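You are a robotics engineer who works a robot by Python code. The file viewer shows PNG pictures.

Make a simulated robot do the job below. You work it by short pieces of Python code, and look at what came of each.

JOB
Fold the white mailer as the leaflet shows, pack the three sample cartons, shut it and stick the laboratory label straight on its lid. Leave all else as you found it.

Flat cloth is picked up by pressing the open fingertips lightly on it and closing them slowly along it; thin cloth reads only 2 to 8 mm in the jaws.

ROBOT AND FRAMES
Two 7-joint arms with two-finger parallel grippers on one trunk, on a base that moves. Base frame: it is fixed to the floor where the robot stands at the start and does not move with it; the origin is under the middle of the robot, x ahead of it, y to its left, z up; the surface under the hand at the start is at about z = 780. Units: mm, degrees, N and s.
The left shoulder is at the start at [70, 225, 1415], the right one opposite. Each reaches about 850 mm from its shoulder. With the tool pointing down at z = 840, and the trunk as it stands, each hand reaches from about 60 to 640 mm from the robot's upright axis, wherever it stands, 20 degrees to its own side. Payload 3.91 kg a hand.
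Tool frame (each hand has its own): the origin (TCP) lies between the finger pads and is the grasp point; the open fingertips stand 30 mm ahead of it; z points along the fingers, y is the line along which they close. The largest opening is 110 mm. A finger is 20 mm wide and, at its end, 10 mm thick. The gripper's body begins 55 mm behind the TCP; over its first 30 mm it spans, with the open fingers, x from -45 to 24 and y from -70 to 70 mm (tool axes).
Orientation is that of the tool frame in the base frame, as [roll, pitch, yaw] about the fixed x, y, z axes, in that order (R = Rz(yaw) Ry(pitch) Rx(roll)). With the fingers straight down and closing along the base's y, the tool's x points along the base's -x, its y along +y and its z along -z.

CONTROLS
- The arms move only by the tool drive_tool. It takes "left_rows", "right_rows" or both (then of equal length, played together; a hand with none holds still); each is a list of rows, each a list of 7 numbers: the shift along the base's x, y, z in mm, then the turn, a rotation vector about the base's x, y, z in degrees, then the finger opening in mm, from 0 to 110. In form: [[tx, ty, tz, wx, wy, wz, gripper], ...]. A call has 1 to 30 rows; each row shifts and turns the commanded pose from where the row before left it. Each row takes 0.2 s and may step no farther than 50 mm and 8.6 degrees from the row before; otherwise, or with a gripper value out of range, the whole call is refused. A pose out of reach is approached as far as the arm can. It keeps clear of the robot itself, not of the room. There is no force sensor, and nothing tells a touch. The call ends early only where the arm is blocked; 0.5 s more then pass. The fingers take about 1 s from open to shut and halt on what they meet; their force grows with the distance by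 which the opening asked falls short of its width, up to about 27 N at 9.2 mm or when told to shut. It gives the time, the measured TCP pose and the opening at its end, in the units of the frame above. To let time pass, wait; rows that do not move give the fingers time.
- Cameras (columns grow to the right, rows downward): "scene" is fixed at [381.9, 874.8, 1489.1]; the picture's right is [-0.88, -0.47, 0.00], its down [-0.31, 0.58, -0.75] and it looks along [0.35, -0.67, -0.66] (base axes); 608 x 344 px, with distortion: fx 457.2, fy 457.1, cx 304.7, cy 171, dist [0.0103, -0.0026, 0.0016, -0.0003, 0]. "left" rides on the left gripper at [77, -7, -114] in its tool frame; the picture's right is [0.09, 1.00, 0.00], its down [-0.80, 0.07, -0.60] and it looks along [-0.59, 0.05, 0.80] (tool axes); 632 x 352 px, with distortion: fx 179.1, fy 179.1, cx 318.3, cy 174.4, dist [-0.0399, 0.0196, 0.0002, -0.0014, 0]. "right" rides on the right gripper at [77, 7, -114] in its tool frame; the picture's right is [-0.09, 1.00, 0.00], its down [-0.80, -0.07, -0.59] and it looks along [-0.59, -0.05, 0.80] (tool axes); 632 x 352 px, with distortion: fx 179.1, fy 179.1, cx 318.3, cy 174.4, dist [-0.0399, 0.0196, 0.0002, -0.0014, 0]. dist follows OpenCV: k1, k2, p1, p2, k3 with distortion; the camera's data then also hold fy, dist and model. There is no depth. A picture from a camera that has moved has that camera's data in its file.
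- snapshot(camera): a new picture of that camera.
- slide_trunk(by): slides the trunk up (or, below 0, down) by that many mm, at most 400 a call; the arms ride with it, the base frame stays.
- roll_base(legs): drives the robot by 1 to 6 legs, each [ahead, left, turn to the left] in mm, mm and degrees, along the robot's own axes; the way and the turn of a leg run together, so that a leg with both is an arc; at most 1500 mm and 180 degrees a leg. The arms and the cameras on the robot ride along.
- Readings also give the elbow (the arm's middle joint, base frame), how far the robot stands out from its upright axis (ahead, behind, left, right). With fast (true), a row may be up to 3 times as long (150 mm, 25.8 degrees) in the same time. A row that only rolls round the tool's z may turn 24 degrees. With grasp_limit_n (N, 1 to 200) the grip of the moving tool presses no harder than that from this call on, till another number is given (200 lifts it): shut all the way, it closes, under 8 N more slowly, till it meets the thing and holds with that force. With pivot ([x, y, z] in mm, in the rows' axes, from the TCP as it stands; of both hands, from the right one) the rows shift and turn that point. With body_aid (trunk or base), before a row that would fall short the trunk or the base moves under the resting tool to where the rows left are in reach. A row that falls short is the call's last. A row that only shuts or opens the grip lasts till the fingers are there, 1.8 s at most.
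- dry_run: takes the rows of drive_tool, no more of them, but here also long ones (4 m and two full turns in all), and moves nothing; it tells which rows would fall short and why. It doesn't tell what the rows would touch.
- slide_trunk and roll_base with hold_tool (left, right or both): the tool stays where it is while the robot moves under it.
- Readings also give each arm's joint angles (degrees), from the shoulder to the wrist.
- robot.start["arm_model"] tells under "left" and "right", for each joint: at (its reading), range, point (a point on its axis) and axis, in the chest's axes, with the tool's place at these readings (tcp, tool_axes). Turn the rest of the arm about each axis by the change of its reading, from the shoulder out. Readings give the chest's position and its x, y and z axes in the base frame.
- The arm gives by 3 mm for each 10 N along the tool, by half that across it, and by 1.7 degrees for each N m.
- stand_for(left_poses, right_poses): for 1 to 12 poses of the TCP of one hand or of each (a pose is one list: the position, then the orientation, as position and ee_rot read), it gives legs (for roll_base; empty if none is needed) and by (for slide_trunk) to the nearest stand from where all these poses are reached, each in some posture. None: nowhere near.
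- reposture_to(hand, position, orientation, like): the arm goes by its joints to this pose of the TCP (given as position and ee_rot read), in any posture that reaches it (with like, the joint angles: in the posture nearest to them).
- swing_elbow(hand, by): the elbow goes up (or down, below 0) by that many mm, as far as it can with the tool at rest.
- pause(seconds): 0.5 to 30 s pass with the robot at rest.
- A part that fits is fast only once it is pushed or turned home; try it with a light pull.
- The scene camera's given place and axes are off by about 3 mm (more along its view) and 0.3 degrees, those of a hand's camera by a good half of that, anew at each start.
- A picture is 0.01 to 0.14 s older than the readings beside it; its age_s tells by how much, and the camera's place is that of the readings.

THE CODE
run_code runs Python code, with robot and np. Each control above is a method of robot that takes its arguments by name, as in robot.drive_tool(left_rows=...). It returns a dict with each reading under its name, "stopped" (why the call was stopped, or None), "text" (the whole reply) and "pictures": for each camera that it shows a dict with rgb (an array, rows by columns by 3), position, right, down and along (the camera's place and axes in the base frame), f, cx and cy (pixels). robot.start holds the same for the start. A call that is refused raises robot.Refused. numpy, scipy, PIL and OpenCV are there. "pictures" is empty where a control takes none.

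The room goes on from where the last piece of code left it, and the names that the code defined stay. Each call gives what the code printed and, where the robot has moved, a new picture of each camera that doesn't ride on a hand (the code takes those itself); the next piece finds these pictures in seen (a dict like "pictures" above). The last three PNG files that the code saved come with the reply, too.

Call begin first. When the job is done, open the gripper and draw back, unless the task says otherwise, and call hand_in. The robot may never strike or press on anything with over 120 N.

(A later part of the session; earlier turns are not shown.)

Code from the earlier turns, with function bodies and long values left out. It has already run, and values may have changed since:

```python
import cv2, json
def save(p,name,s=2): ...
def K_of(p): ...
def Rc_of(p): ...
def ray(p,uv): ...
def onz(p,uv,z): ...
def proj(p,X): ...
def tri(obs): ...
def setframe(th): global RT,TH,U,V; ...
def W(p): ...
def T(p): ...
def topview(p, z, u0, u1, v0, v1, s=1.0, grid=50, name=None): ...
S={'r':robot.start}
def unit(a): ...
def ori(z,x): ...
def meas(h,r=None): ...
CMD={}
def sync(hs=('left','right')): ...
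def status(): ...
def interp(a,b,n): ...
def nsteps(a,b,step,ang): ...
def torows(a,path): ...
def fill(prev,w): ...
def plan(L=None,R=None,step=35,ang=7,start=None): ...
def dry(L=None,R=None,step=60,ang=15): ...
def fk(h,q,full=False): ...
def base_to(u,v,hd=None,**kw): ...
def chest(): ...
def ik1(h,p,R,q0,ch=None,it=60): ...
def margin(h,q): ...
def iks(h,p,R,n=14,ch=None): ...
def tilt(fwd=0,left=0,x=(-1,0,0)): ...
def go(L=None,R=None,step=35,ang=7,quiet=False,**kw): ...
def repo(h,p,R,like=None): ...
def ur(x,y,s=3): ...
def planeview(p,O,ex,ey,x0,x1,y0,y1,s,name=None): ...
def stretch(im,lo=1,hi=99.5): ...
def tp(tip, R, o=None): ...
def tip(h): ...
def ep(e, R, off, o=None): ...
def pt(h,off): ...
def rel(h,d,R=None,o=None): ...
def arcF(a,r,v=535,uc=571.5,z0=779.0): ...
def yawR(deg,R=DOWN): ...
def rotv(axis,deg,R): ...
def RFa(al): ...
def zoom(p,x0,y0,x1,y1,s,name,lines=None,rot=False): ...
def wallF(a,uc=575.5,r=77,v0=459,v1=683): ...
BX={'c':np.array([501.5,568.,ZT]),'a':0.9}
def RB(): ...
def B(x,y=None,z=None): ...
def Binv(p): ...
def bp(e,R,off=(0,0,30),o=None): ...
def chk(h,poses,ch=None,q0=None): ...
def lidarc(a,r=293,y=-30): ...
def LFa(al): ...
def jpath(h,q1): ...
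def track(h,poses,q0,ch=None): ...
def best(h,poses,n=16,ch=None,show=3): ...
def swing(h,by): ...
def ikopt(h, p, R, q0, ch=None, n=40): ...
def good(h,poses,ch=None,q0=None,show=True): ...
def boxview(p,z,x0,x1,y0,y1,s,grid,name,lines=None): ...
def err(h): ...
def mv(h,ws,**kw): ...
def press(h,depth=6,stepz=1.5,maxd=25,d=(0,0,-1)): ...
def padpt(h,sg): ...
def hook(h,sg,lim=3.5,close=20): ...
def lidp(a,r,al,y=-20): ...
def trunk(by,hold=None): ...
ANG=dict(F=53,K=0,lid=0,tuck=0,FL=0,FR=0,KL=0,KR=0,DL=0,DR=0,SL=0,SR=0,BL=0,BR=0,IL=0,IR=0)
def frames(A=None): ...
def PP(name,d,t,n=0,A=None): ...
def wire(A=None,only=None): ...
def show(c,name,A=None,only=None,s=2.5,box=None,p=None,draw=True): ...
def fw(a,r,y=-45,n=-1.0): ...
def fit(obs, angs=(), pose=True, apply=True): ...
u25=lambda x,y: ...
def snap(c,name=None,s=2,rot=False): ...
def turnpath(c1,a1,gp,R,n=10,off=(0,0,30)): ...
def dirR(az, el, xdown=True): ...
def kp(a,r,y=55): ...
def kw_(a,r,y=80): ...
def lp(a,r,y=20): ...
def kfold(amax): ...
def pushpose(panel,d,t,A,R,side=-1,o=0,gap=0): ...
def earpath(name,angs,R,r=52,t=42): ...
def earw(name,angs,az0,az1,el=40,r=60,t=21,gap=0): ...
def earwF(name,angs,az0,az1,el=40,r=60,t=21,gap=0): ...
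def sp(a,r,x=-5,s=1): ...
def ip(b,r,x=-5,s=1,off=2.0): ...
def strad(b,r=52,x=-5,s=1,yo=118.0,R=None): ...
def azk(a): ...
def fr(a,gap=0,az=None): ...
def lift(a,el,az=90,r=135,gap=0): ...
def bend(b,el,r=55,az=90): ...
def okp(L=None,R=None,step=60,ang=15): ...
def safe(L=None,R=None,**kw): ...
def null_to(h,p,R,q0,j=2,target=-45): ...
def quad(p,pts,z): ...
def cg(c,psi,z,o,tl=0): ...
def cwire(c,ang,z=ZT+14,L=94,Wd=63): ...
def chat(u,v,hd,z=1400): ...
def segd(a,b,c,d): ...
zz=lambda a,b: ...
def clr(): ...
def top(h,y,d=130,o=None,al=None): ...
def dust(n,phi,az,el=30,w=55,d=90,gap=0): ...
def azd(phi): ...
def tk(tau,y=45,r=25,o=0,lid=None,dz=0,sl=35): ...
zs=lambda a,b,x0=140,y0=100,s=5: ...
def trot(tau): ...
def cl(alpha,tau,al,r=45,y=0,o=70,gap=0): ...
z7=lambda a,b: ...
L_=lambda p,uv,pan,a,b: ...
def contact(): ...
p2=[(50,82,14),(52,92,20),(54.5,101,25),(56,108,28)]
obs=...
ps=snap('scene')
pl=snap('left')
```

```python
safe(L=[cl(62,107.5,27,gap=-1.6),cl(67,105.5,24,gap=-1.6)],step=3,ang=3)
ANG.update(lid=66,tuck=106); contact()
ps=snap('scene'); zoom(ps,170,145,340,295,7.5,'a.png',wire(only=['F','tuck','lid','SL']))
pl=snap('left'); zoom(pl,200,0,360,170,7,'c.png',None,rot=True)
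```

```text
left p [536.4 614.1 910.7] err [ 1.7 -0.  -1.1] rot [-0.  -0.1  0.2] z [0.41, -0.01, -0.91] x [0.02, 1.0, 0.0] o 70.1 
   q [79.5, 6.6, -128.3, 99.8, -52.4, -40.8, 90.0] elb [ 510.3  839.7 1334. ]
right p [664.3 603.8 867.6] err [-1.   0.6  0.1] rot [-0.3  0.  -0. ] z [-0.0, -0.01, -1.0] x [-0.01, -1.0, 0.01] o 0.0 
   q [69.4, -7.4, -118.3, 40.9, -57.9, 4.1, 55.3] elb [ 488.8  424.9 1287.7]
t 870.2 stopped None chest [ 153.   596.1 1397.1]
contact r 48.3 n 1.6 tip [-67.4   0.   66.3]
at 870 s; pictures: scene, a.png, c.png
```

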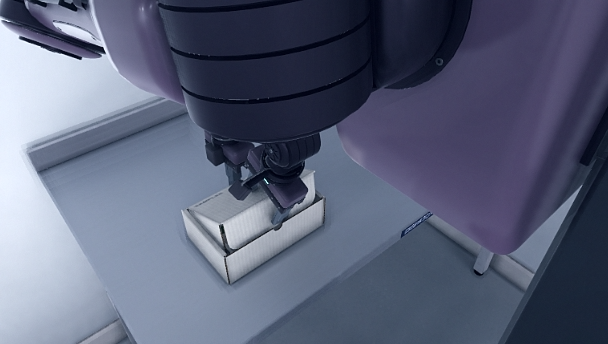

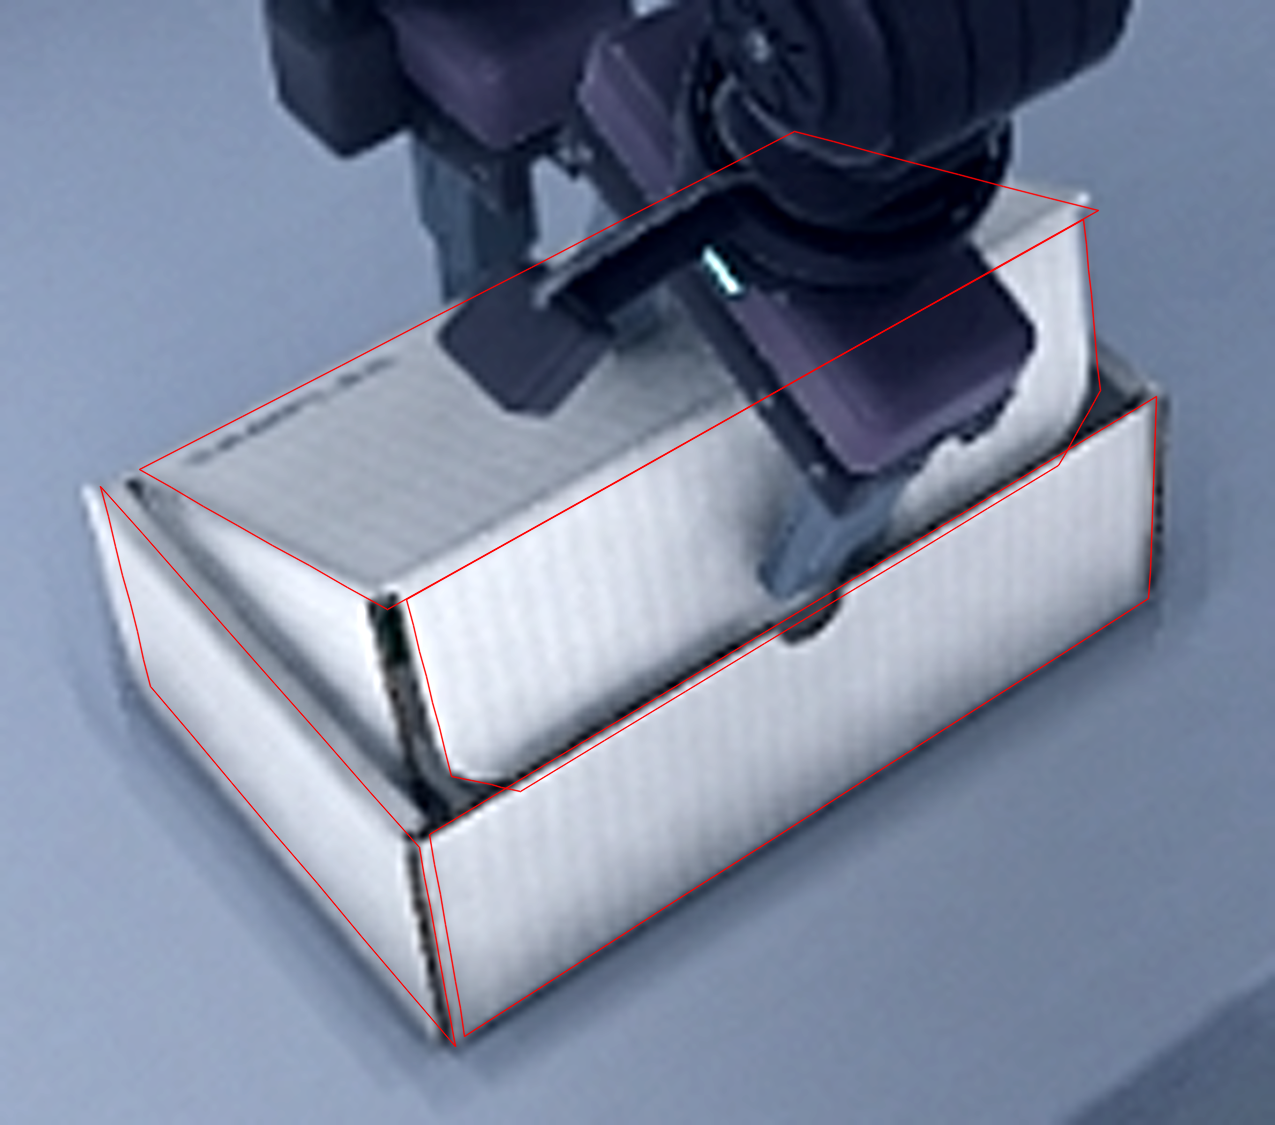

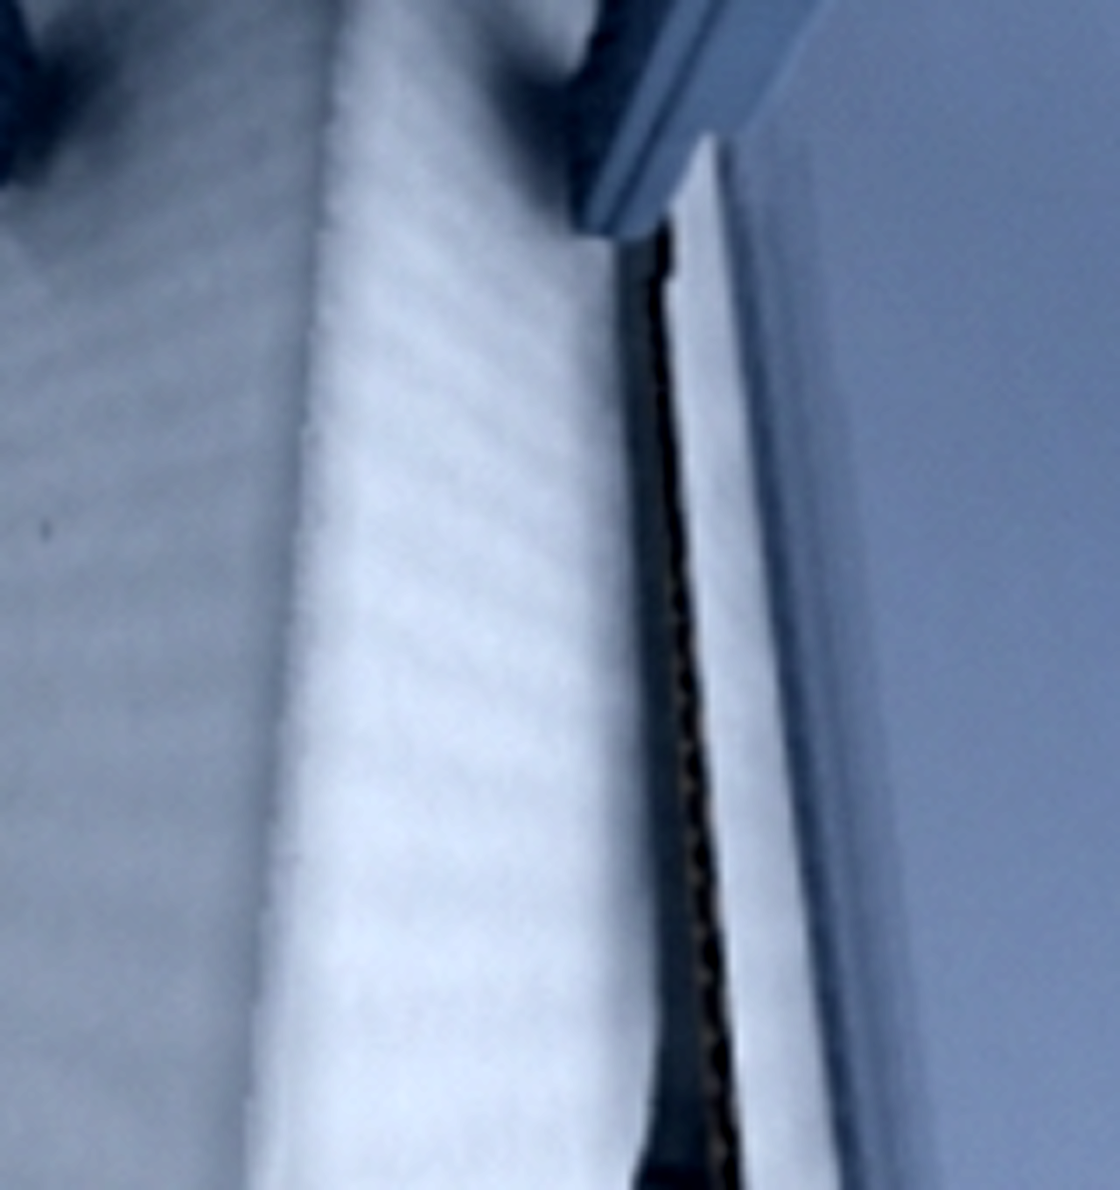

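```python
def lp2(alpha,al,d=82,o=70,y=0,gap=0):
    e=PP('lid',d,y,-(1.5+gap),{'lid':alpha}); c=np.array([np.cos(np.radians(al)),0,np.sin(np.radians(al))])
    return bp(e-c*o/2,LFa(al),o=o)
print(Binv(CMD['left'][0]),Binv(lp2(67,19)[0]),Binv(lp2(71,10)[0]))
safe(L=[lp2(67,19),lp2(71,10)],step=3,ang=3)
safe(R=[bp((120,-8,57),RFa(0),o=0),bp((125,-120,110),RFa(0),o=0),(np.array([600,370,960.]),yawR(90),0)],step=20,quiet=True)
ANG.update(lid=71,tuck=102)
ps=snap('scene'); zoom(ps,170,145,340,295,7.5,'a.png',wire(only=['F','tuck','lid','SL']))
```

```text
[-44.6   0.  131.3] [-43.8   0.  128.4] [-42.7   0.  129.6]
left p [537.6 614.4 910.5] err [1.1 0.3 0.4] rot [ 0.3 -0.6  0.3] z [0.18, 0.0, -0.98] x [0.02, 1.0, 0.01] o 70.1 
   q [80.1, 8.9, -123.9, 94.9, -54.5, -23.4, 83.7] elb [ 507.8  850.4 1335.6]
right p [664.3 604.  867.5] err [-1.1  0.8  0. ] rot [-0.3  0.  -0. ] z [-0.0, -0.01, -1.0] x [-0.01, -1.0, 0.01] o 0.0 
   q [69.4, -7.4, -118.3, 40.9, -58.0, 4.1, 55.3] elb [ 488.8  424.9 1287.7]
t 871.9 stopped None chest [ 153.4  596.5 1397.1]
at 877 s; pictures: scene, a.png
```

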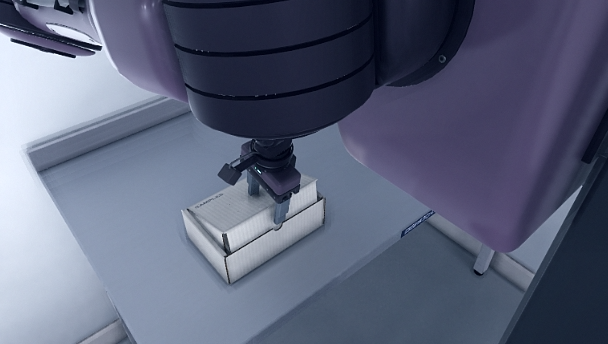

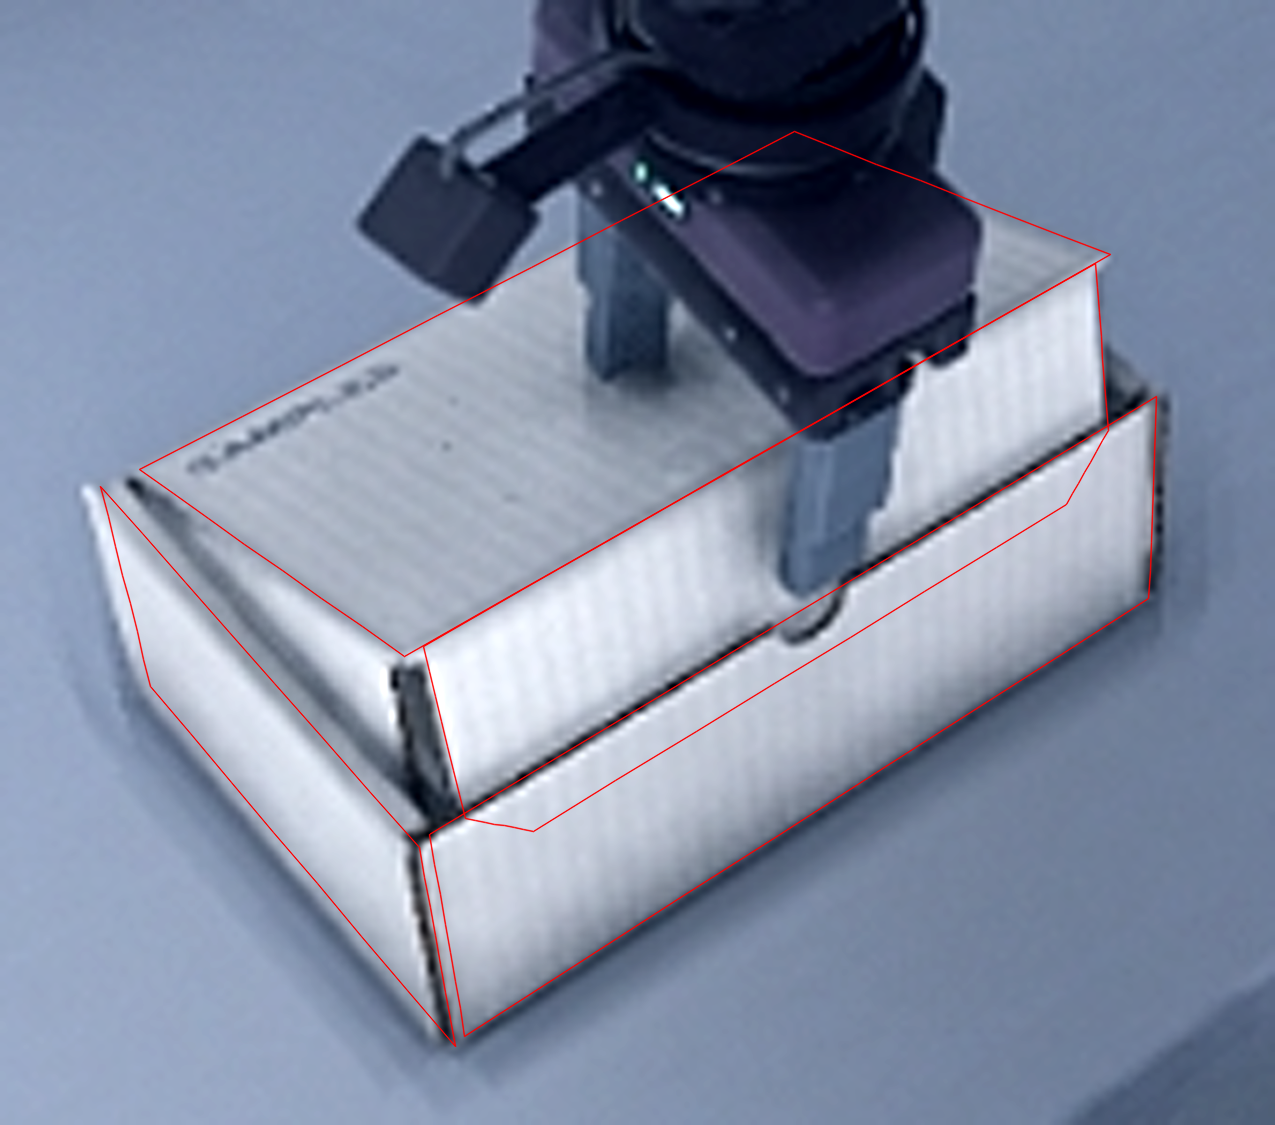

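```python
safe(L=[lp2(76,3,o=80),lp2(82,0,o=90)],step=4,ang=3,quiet=True)
safe(L=[lp2(82,0,o=90,gap=35),bp((-52,0,130),LFa(0),o=0),bp((-52,0,130),LFa(0),o=0)],step=12,quiet=True)
ps=snap('scene'); zoom(ps,170,145,340,295,7.5,'a.png',wire({'lid':82,'tuck':96},only=['F','lid','SL']))
for z in (100,90,84,81,79):
    go(L=[bp((-52,0,z),LFa(0),o=0)],step=4,quiet=True); print(z,Binv(tip('left')))
ps=snap('scene'); zoom(ps,170,145,340,295,7.5,'b.png',wire({'lid':90,'tuck':90},only=['F','lid','SL']))
```

```text
100 [-51.2  -0.7  98.5]
90 [-51.3  -1.4  88.7]
84 [-51.8  -1.5  82.4]
81 [-51.4  -2.3  80.2]
79 [-52.4  -2.4  77.4]
at 886 s; pictures: scene, a.png, b.png
```

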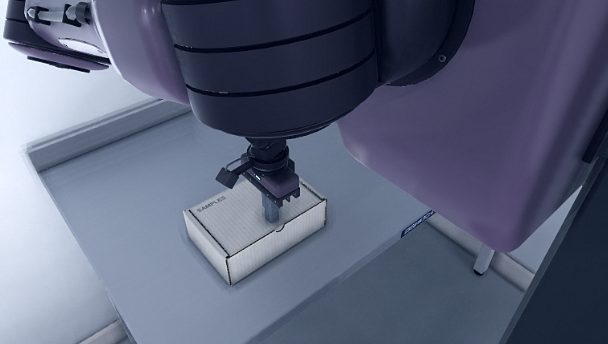

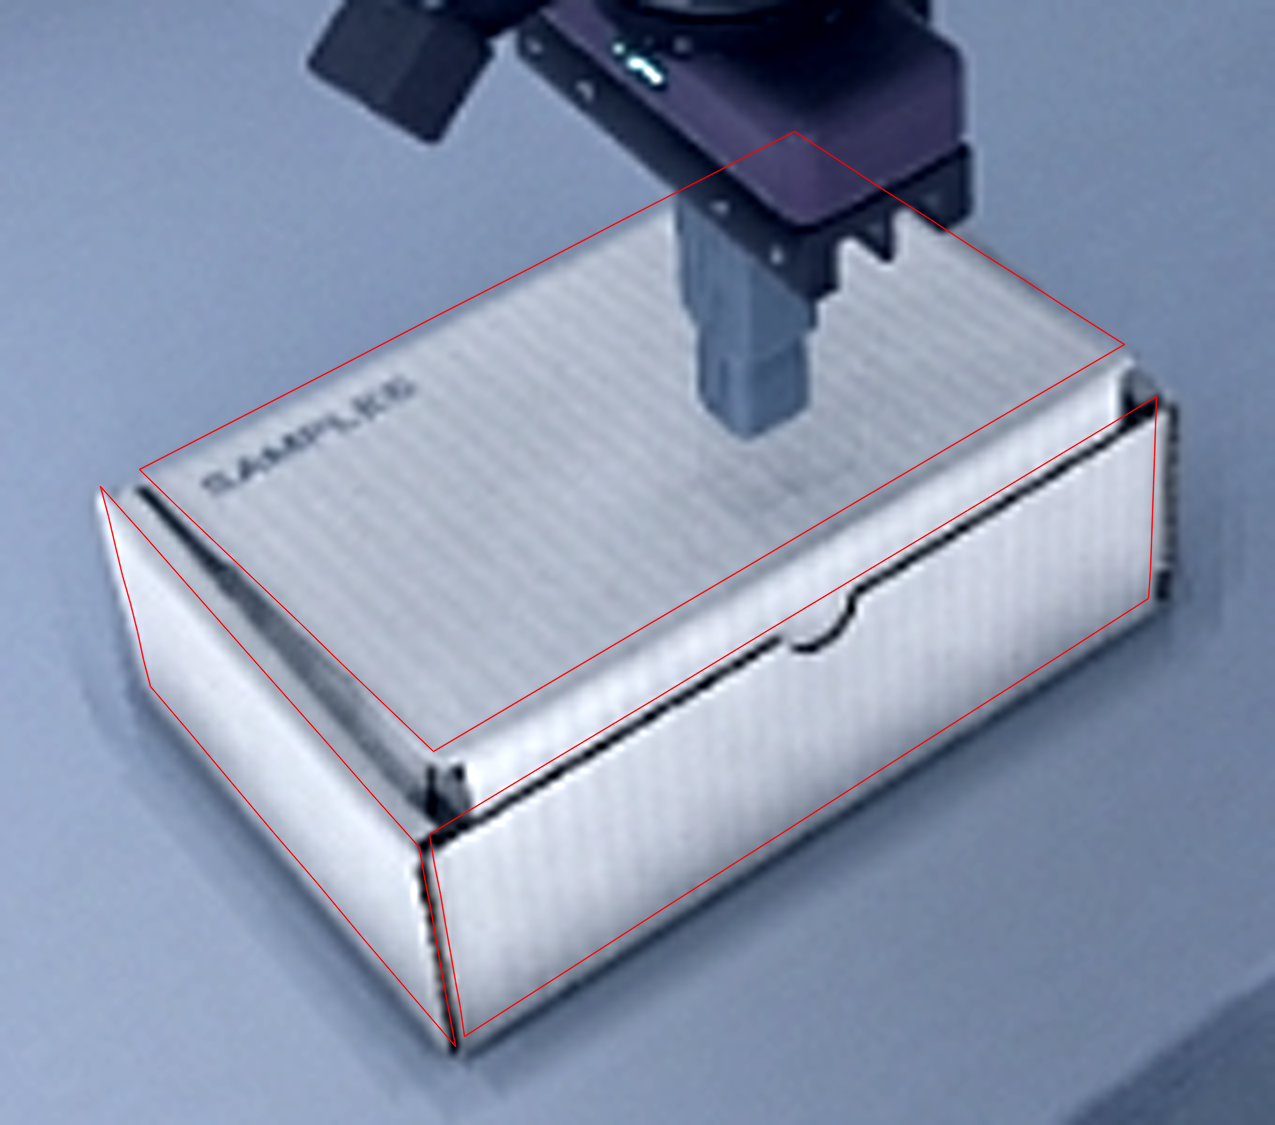

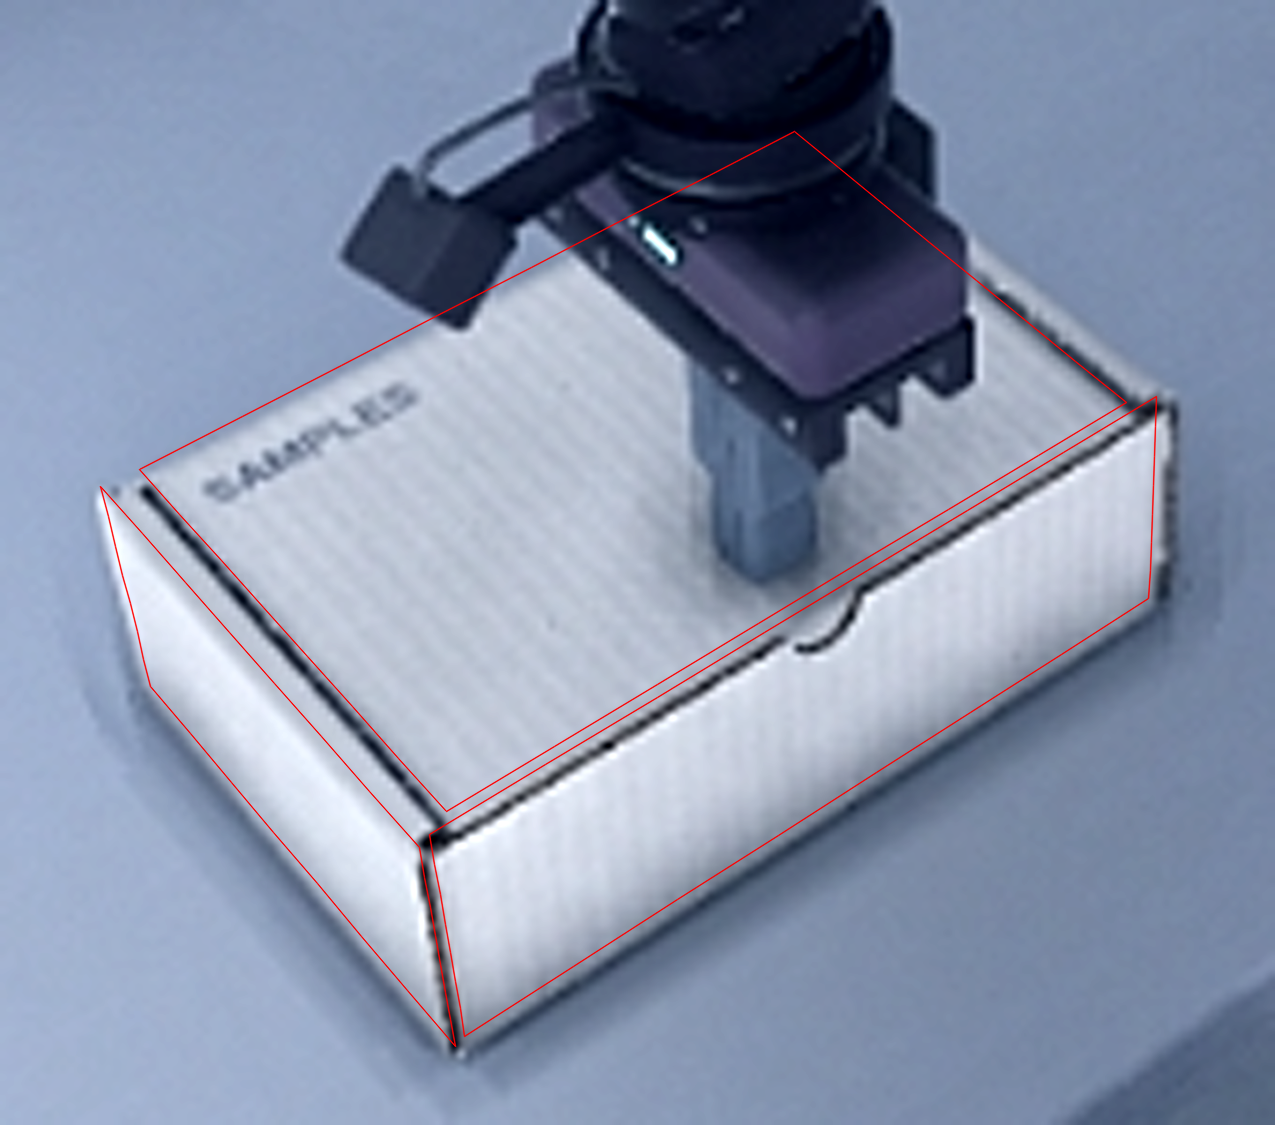

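```python
go(L=[bp((-52,0,77),LFa(0),o=0)],step=2,quiet=True); print(Binv(tip('left')))
robot.pause(seconds=2)
go(L=[bp((-52,0,95),LFa(0),o=0),bp((-52,0,150),LFa(0),o=0)],step=10,quiet=True)
safe(L=[bp((-60,170,170),dirR(-80,60),o=60)],quiet=True)
ps0=snap('scene')
S['r']=robot.pause(seconds=10)
ps=snap('scene'); zoom(ps,170,145,340,295,7.5,'b.png')
pl=show('left','c.png',draw=False)
```

```text
[-50.6  -2.5  75.9]
at 902 s; pictures: scene, b.png, c.png
```

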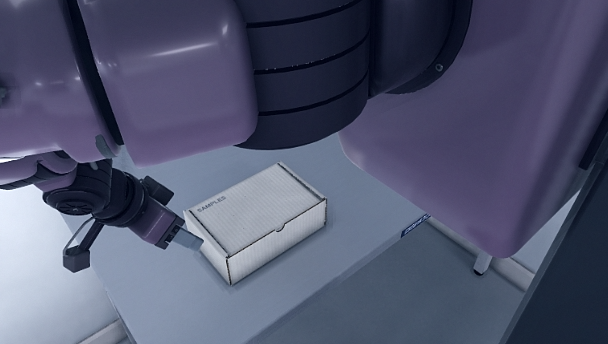

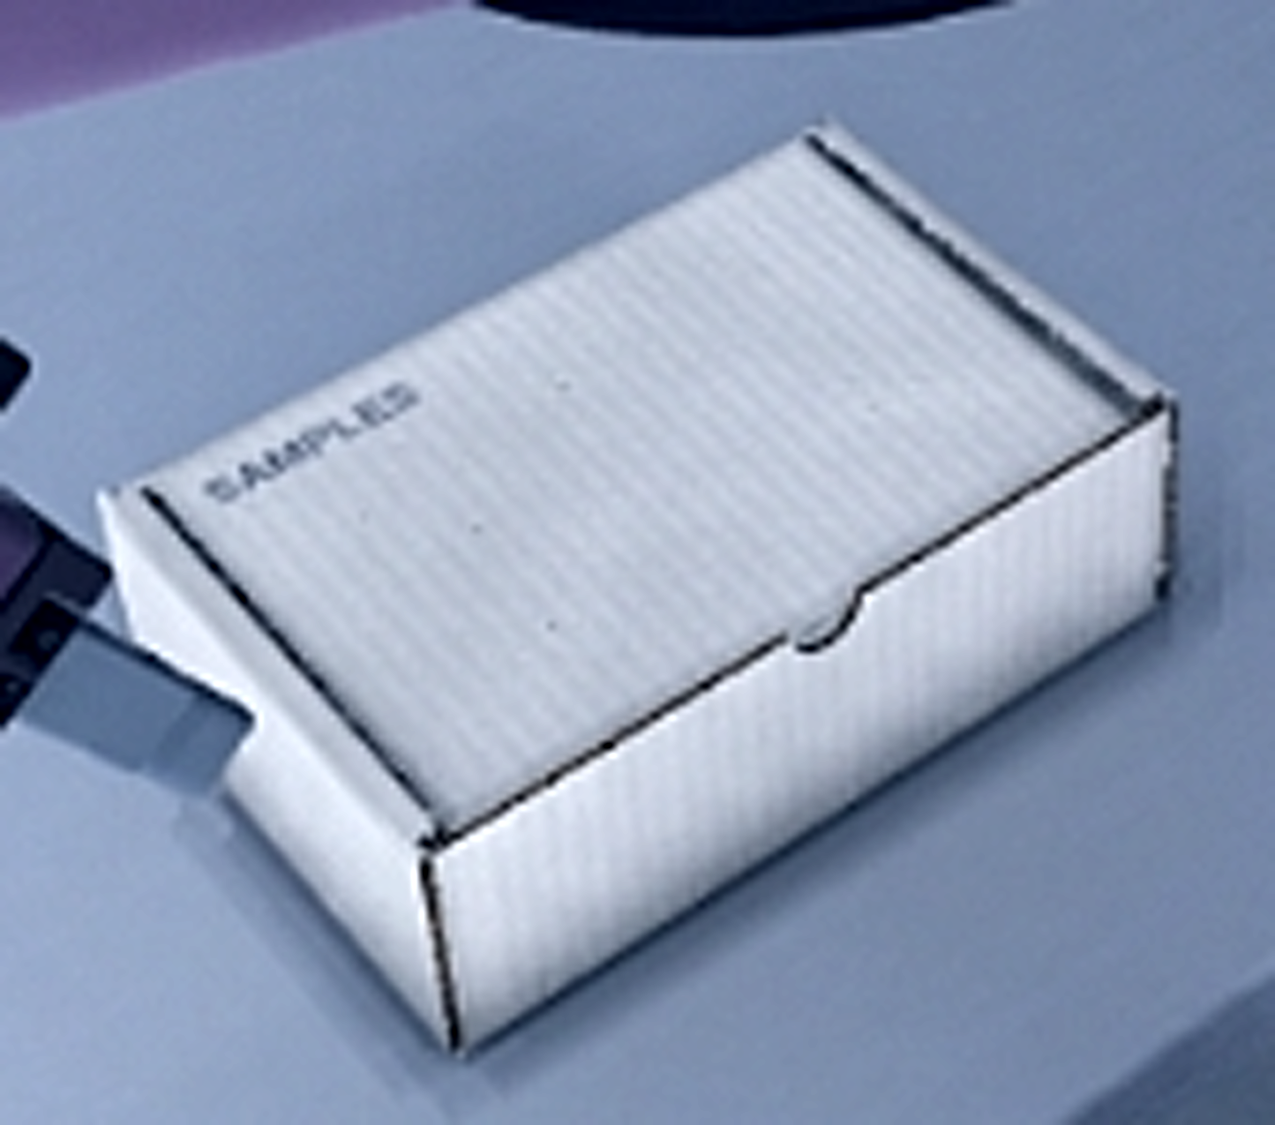

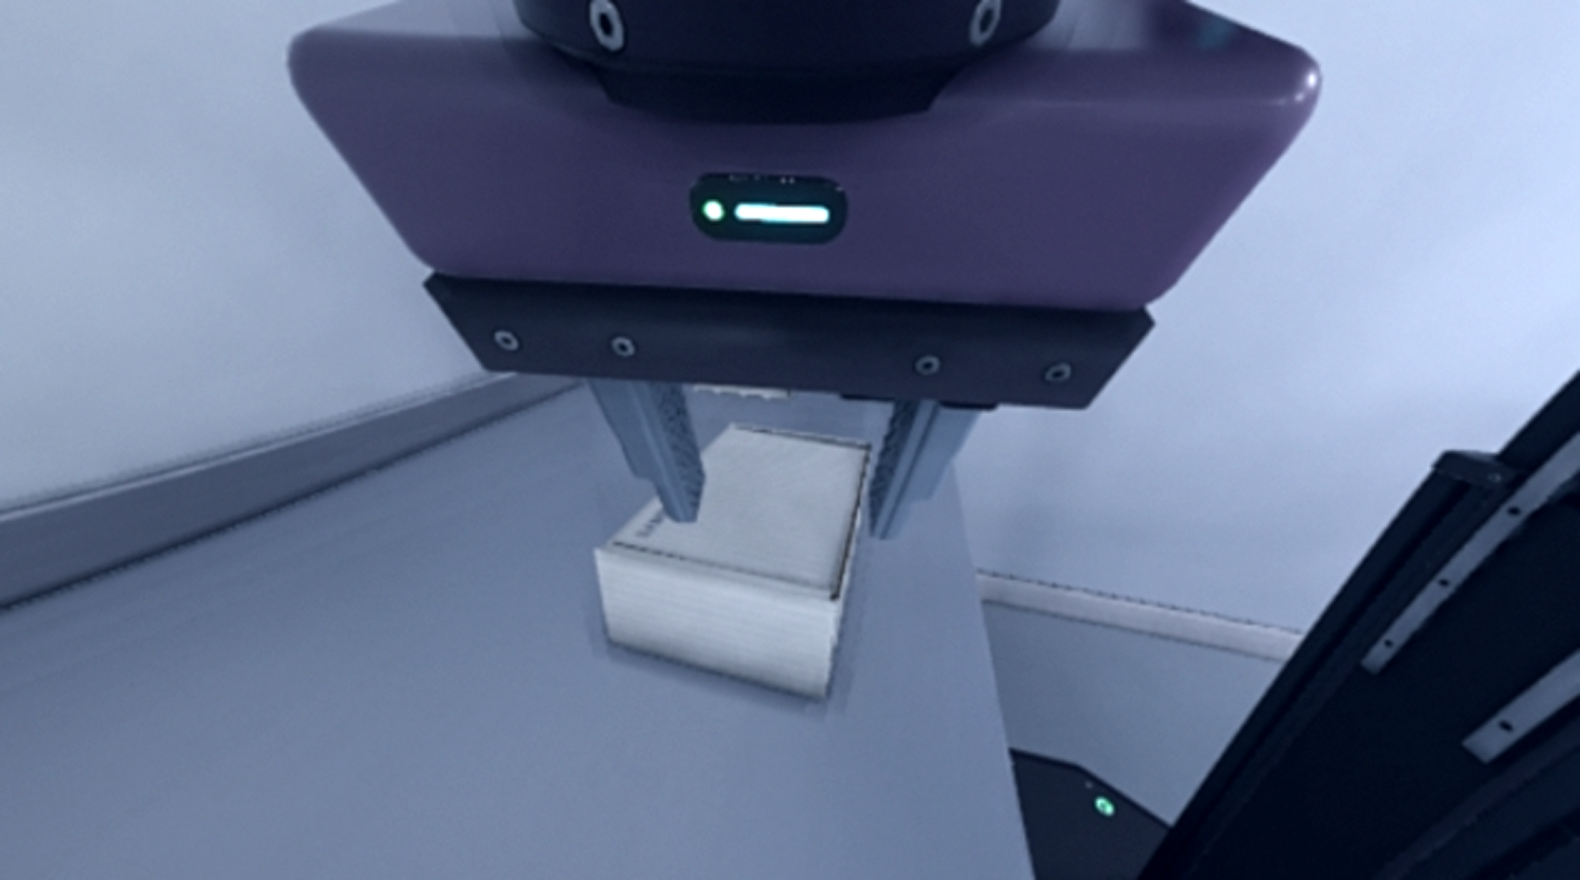

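```python
ANG.update(lid=91,tuck=90)
safe(L=[(np.array([520,790,990.]),dirR(-70,70),60)],R=[(np.array([580,370,980.]),yawR(60),90)],quiet=True)
base_to(80,240)
status()
safe(R=[(np.array([540,0,985.]),rotv((0,0,1),20,rotv((0,1,0),-10,yawR(0))),105)])
pA=show('right','c.png',draw=False)
ps=snap('scene'); zoom(ps,380,40,520,170,8,'a.png')
```

```text
base [ 75.2 239.8] -21.1 None
left p [450.6 434.8 988.2] err [0. 0. 0.] rot [0. 0. 0.] z [0.12, -0.32, -0.94] x [-0.33, 0.88, -0.34] o 60.2 
   q [87.3, 65.2, -122.7, 120.0, -40.1, -10.6, 65.6] elb [ 284.2  730.5 1379.4]
right p [509.   13.6 982.2] err [0. 0. 0.] rot [0. 0. 0.] z [-0.0, -0.0, -1.0] x [-0.5, -0.87, 0.0] o 90.2 
   q [85.7, 48.2, -114.2, 102.8, -63.9, -8.9, 83.2] elb [ 359.1 -196.1 1377.4]
t 906.4 stopped None chest [  80.1  240.9 1398.1]
left p [450.2 434.9 989.4] err [-0.4  0.2  1.2] rot [0. 0. 0.] z [0.12, -0.32, -0.94] x [-0.33, 0.88, -0.34] o 60.2 
   q [87.6, 65.4, -122.6, 120.3, -40.5, -10.5, 65.8] elb [ 286.6  731.8 1382.9]
right p [538.5   1.3 985.5] err [-1.5  1.3  0.5] rot [-0.1  0.3  0. ] z [0.16, 0.06, -0.99] x [-0.93, -0.34, -0.17] o 105.3 
   q [82.2, 55.2, -109.3, 104.0, -57.0, -14.9, 115.4] elb [ 330.3 -215.9 1363.4]
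t 908.4 stopped None chest [  81.8  241.1 1395.6]
at 908 s; pictures: scene, c.png, a.png
```

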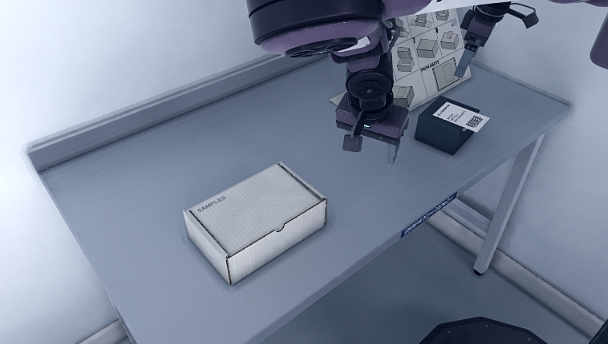

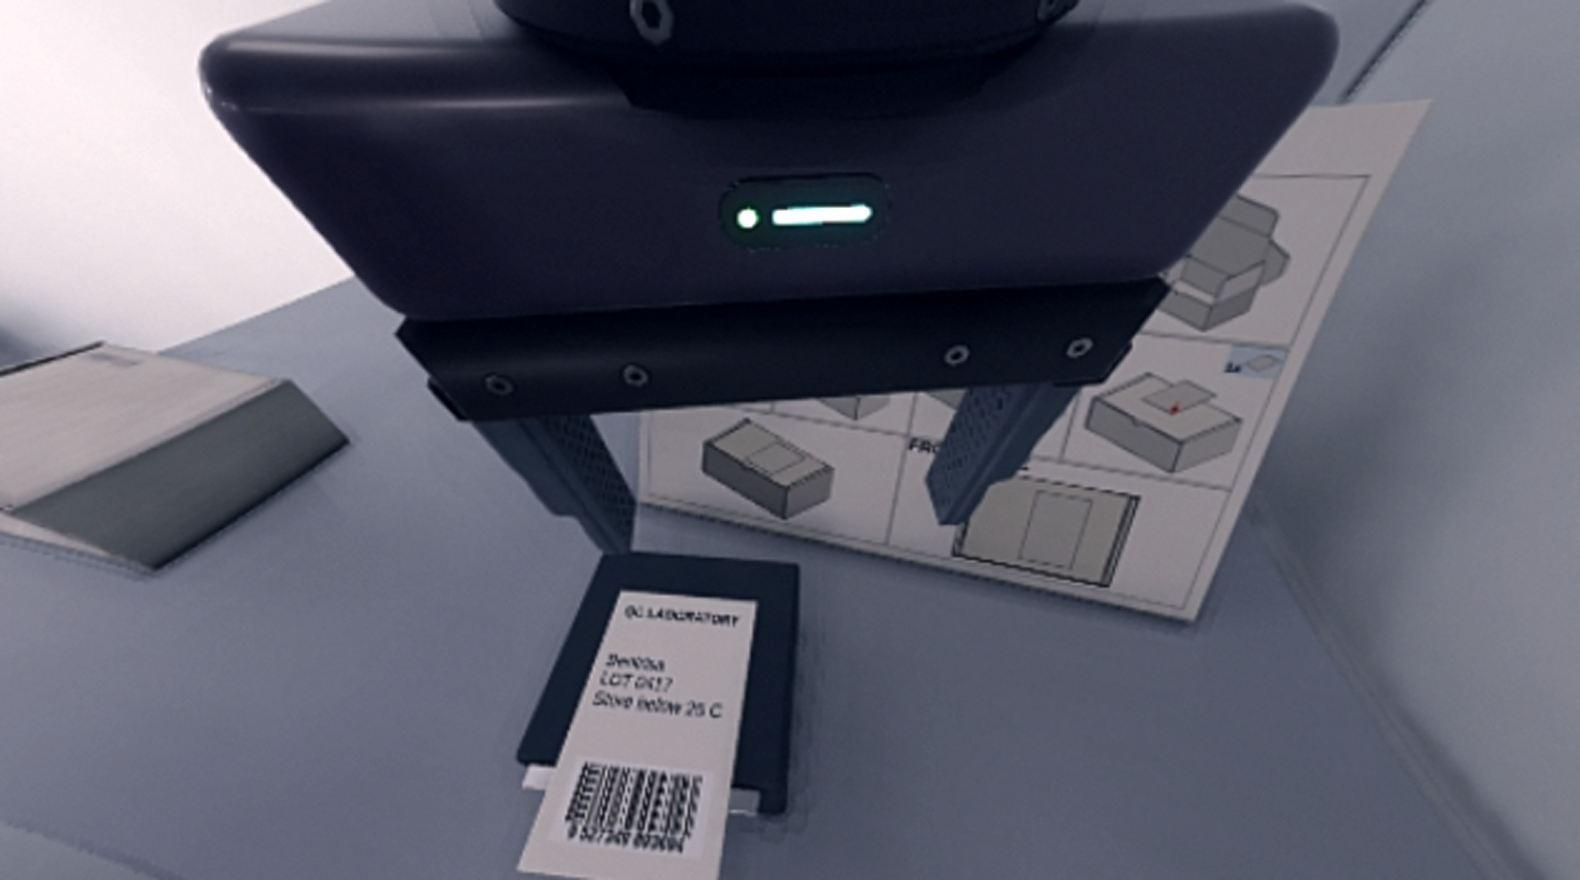

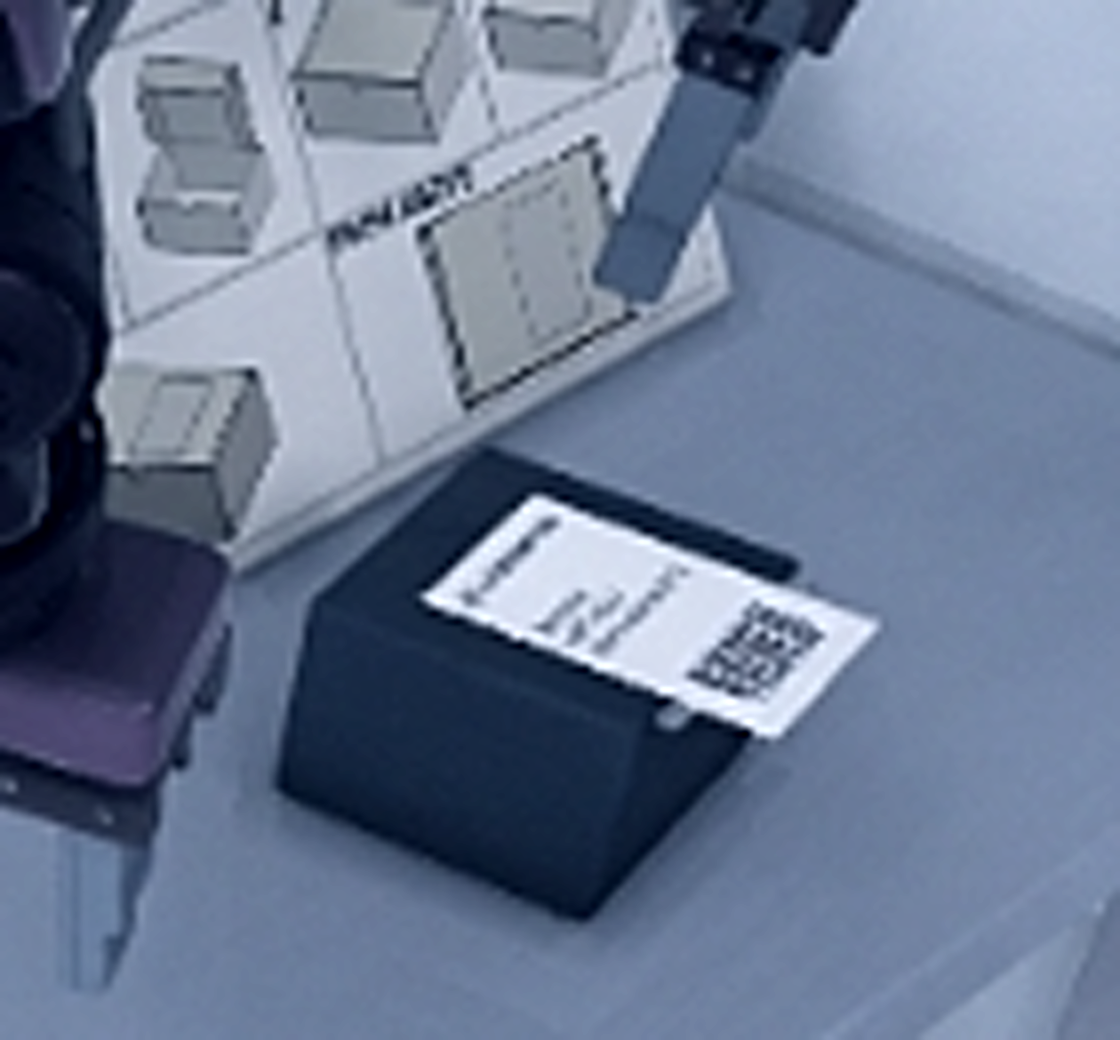

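```python
z8=lambda a,b: zs(a,b,380,40,8)
for n,a,b in (('far-left',(620,591),(420,600)),('far-right',(757,601),(533,493)),('near-left',(517,870),(773,740))):
    X,r=tri([(pA,u25(*a)),(ps,z8(*b))]); print(n,T(X),r)
psL=ps
safe(R=[(np.array([480,20,940.]),rotv((0,0,1),12,rotv((0,1,0),-5,yawR(0))),105)],quiet=True)
pB=show('right','b.png',draw=False)
safe(R=[(np.array([560,-60,975.]),rotv((0,0,1),10,rotv((0,1,0),-15,yawR(0))),110),(np.array([640,-110,925.]),rotv((0,0,1),10,rotv((0,1,0),-35,yawR(0))),110)])
pC_=show('right','c.png',draw=False)
```

```text
far-left [544.6  99.3 853.5] [array([-0.1,  0.5]), array([0.2, 0.2])]
far-right [558.4  22.9 853.9] [array([-0. ,  0.2]), array([0.1, 0.1])]
near-left [432.1  79.7 853.1] [array([-0.3,  1.5]), array([0.4, 0.1])]
left p [450.4 434.5 989.5] err [-0.2 -0.3  1.3] rot [0. 0. 0.] z [0.12, -0.32, -0.94] x [-0.33, 0.88, -0.34] o 60.2 
   q [87.1, 65.1, -122.8, 119.8, -39.9, -10.6, 65.5] elb [ 284.1  731.  1382.1]
right p [ 639.2 -108.3  924.6] err [-0.8  1.7 -0.4] rot [ 0.2  0.1 -0. ] z [0.56, 0.1, -0.82] x [-0.81, -0.14, -0.57] o 110.1 
   q [67.4, 60.9, -110.3, 84.2, -13.9, -13.0, 96.5] elb [ 290.5 -238.3 1334.1]
t 912.1 stopped None chest [  82.9  240.4 1400.5]
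at 912 s; pictures: scene, b.png, c.png
```

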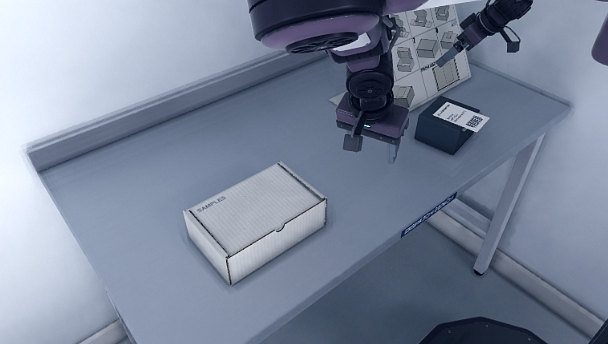

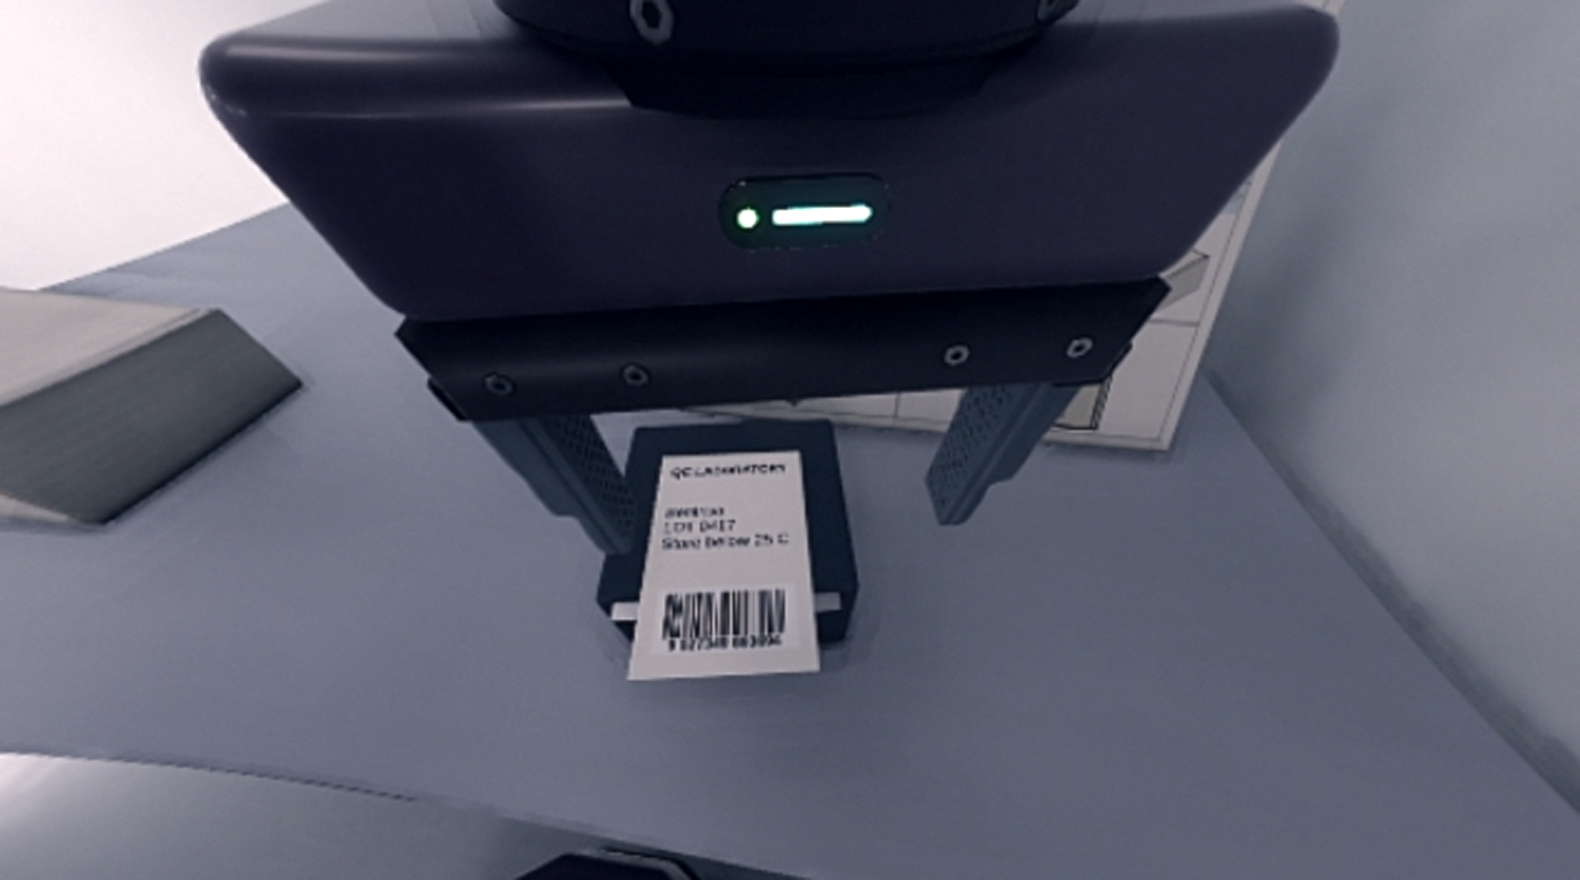

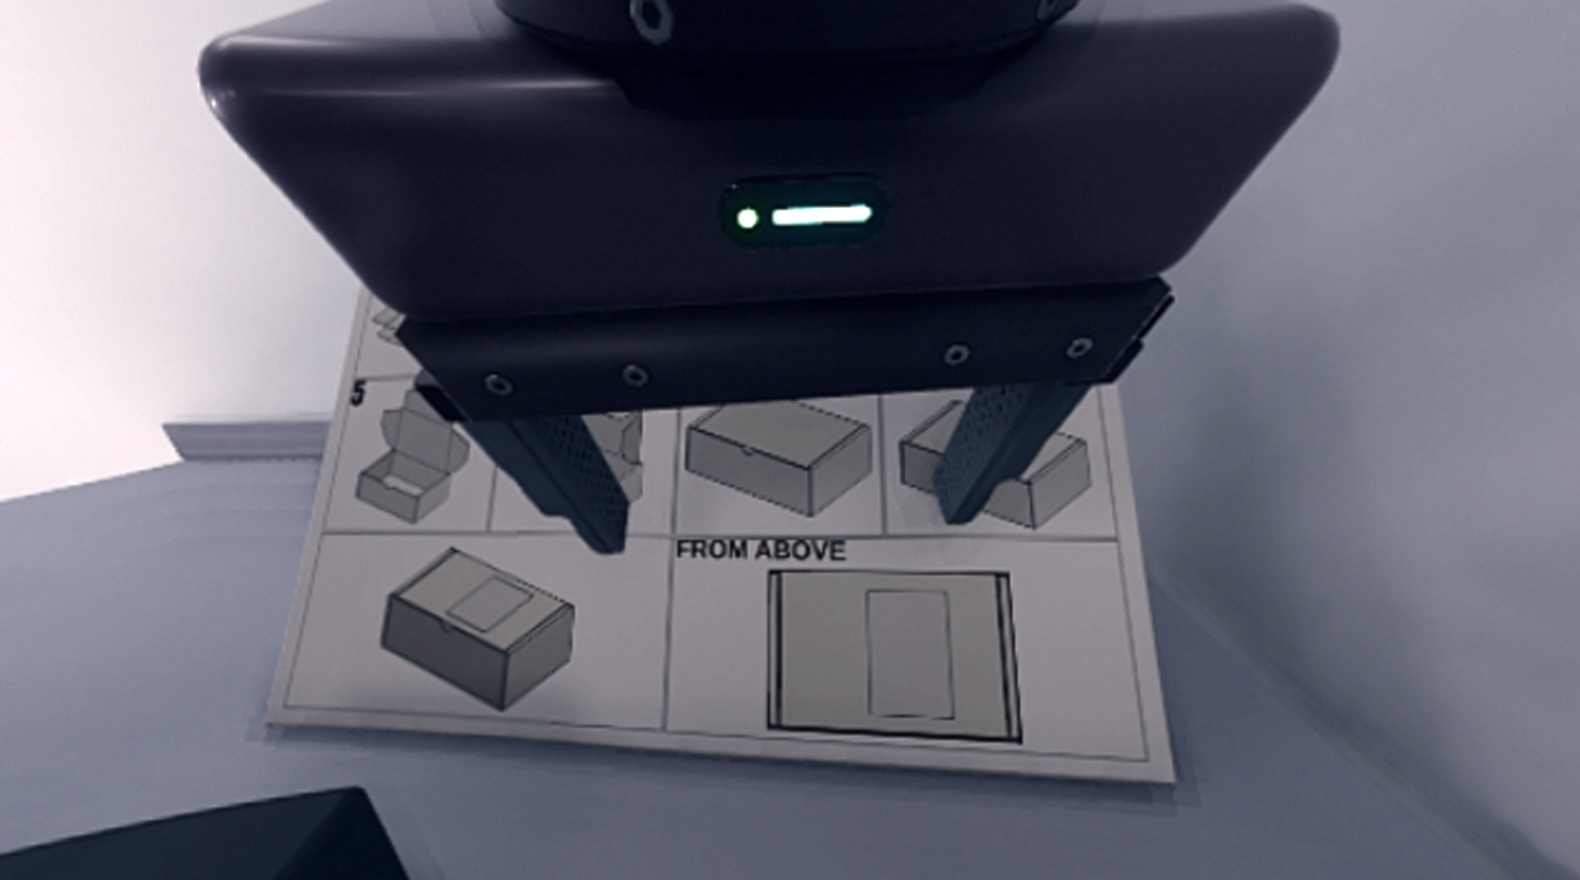

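```python
def nrm(p,uv):
    d=ray(p,uv)[0]; return np.array([d@np.array(p['right']),d@np.array(p['down'])])/(d@np.array(p['along']))
src=np.array([nrm(pC_,u25(*q)) for q in [(769,571),(1008,573),(1021,742),(768,727)]],np.float32)
dst=np.array([(75,117),(75,-117),(-75,-117),(-75,117)],np.float32)
Hh=cv2.getPerspectiveTransform(src,dst)
lab=cv2.perspectiveTransform(np.array([[nrm(pC_,u25(*q)) for q in [(866,590),(945,590),(953,718),(870,715)]]],np.float32),Hh)[0]
print(lab,lab.mean(0))
zoom(pC_,210,40,340,135,9,'a.png',None,rot=True)
C4=[]
for n,a,b,c in (('far-left',(620,591),(420,600),(662,455)),('far-right',(757,601),(533,493),(799,451)),('near-right',None,(882,623),(819,670)),('near-left',(517,870),(773,740),(627,680))):
    o=[(psL,z8(*b)),(pB,u25(*c))]+([(pA,u25(*a))] if a else [])
    X,r=tri(o); C4.append(T(X)); print(n,T(X),r)
C4=np.array(C4)
Xq=quad(pB,[(662,455),(799,451),(819,670),(627,680)],853.5)
print('bar',[T(onz(pB,u25(*q),851)[0]) for q in [(611,620),(842,609)]])
```

```text
[[ 57.6  18.7]
 [ 58.5 -57.3]
 [-57.6 -58.5]
 [-58.7  17.9]] [ -0.  -19.8]
far-left [545.1  98.9 853.8] [array([ 0.1, -0.1]), array([ 0.4, -0.8]), array([-0.5,  0.8])]
far-right [558.6  22.3 853.7] [array([0.1, 0. ]), array([ 0.5, -0.1]), array([-0.4,  0.2])]
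near-right [445.2   2.4 853.1] [array([0.1, 0.1]), array([0. , 0.3])]
near-left [432.   79.3 852.8] [array([0.5, 0.2]), array([0.4, 0.5]), array([-0.7,  1.2])]
c [495.5  50.3 853.5] len [78.1, 115.8, 77.2, 117.3] dir [-81.1, -170.4, 100.0, 10.1]
bar [array([454.4,  94.6, 851. ]), array([471.8,  -6.1, 851. ])]
at 912 s; pictures: a.png
```

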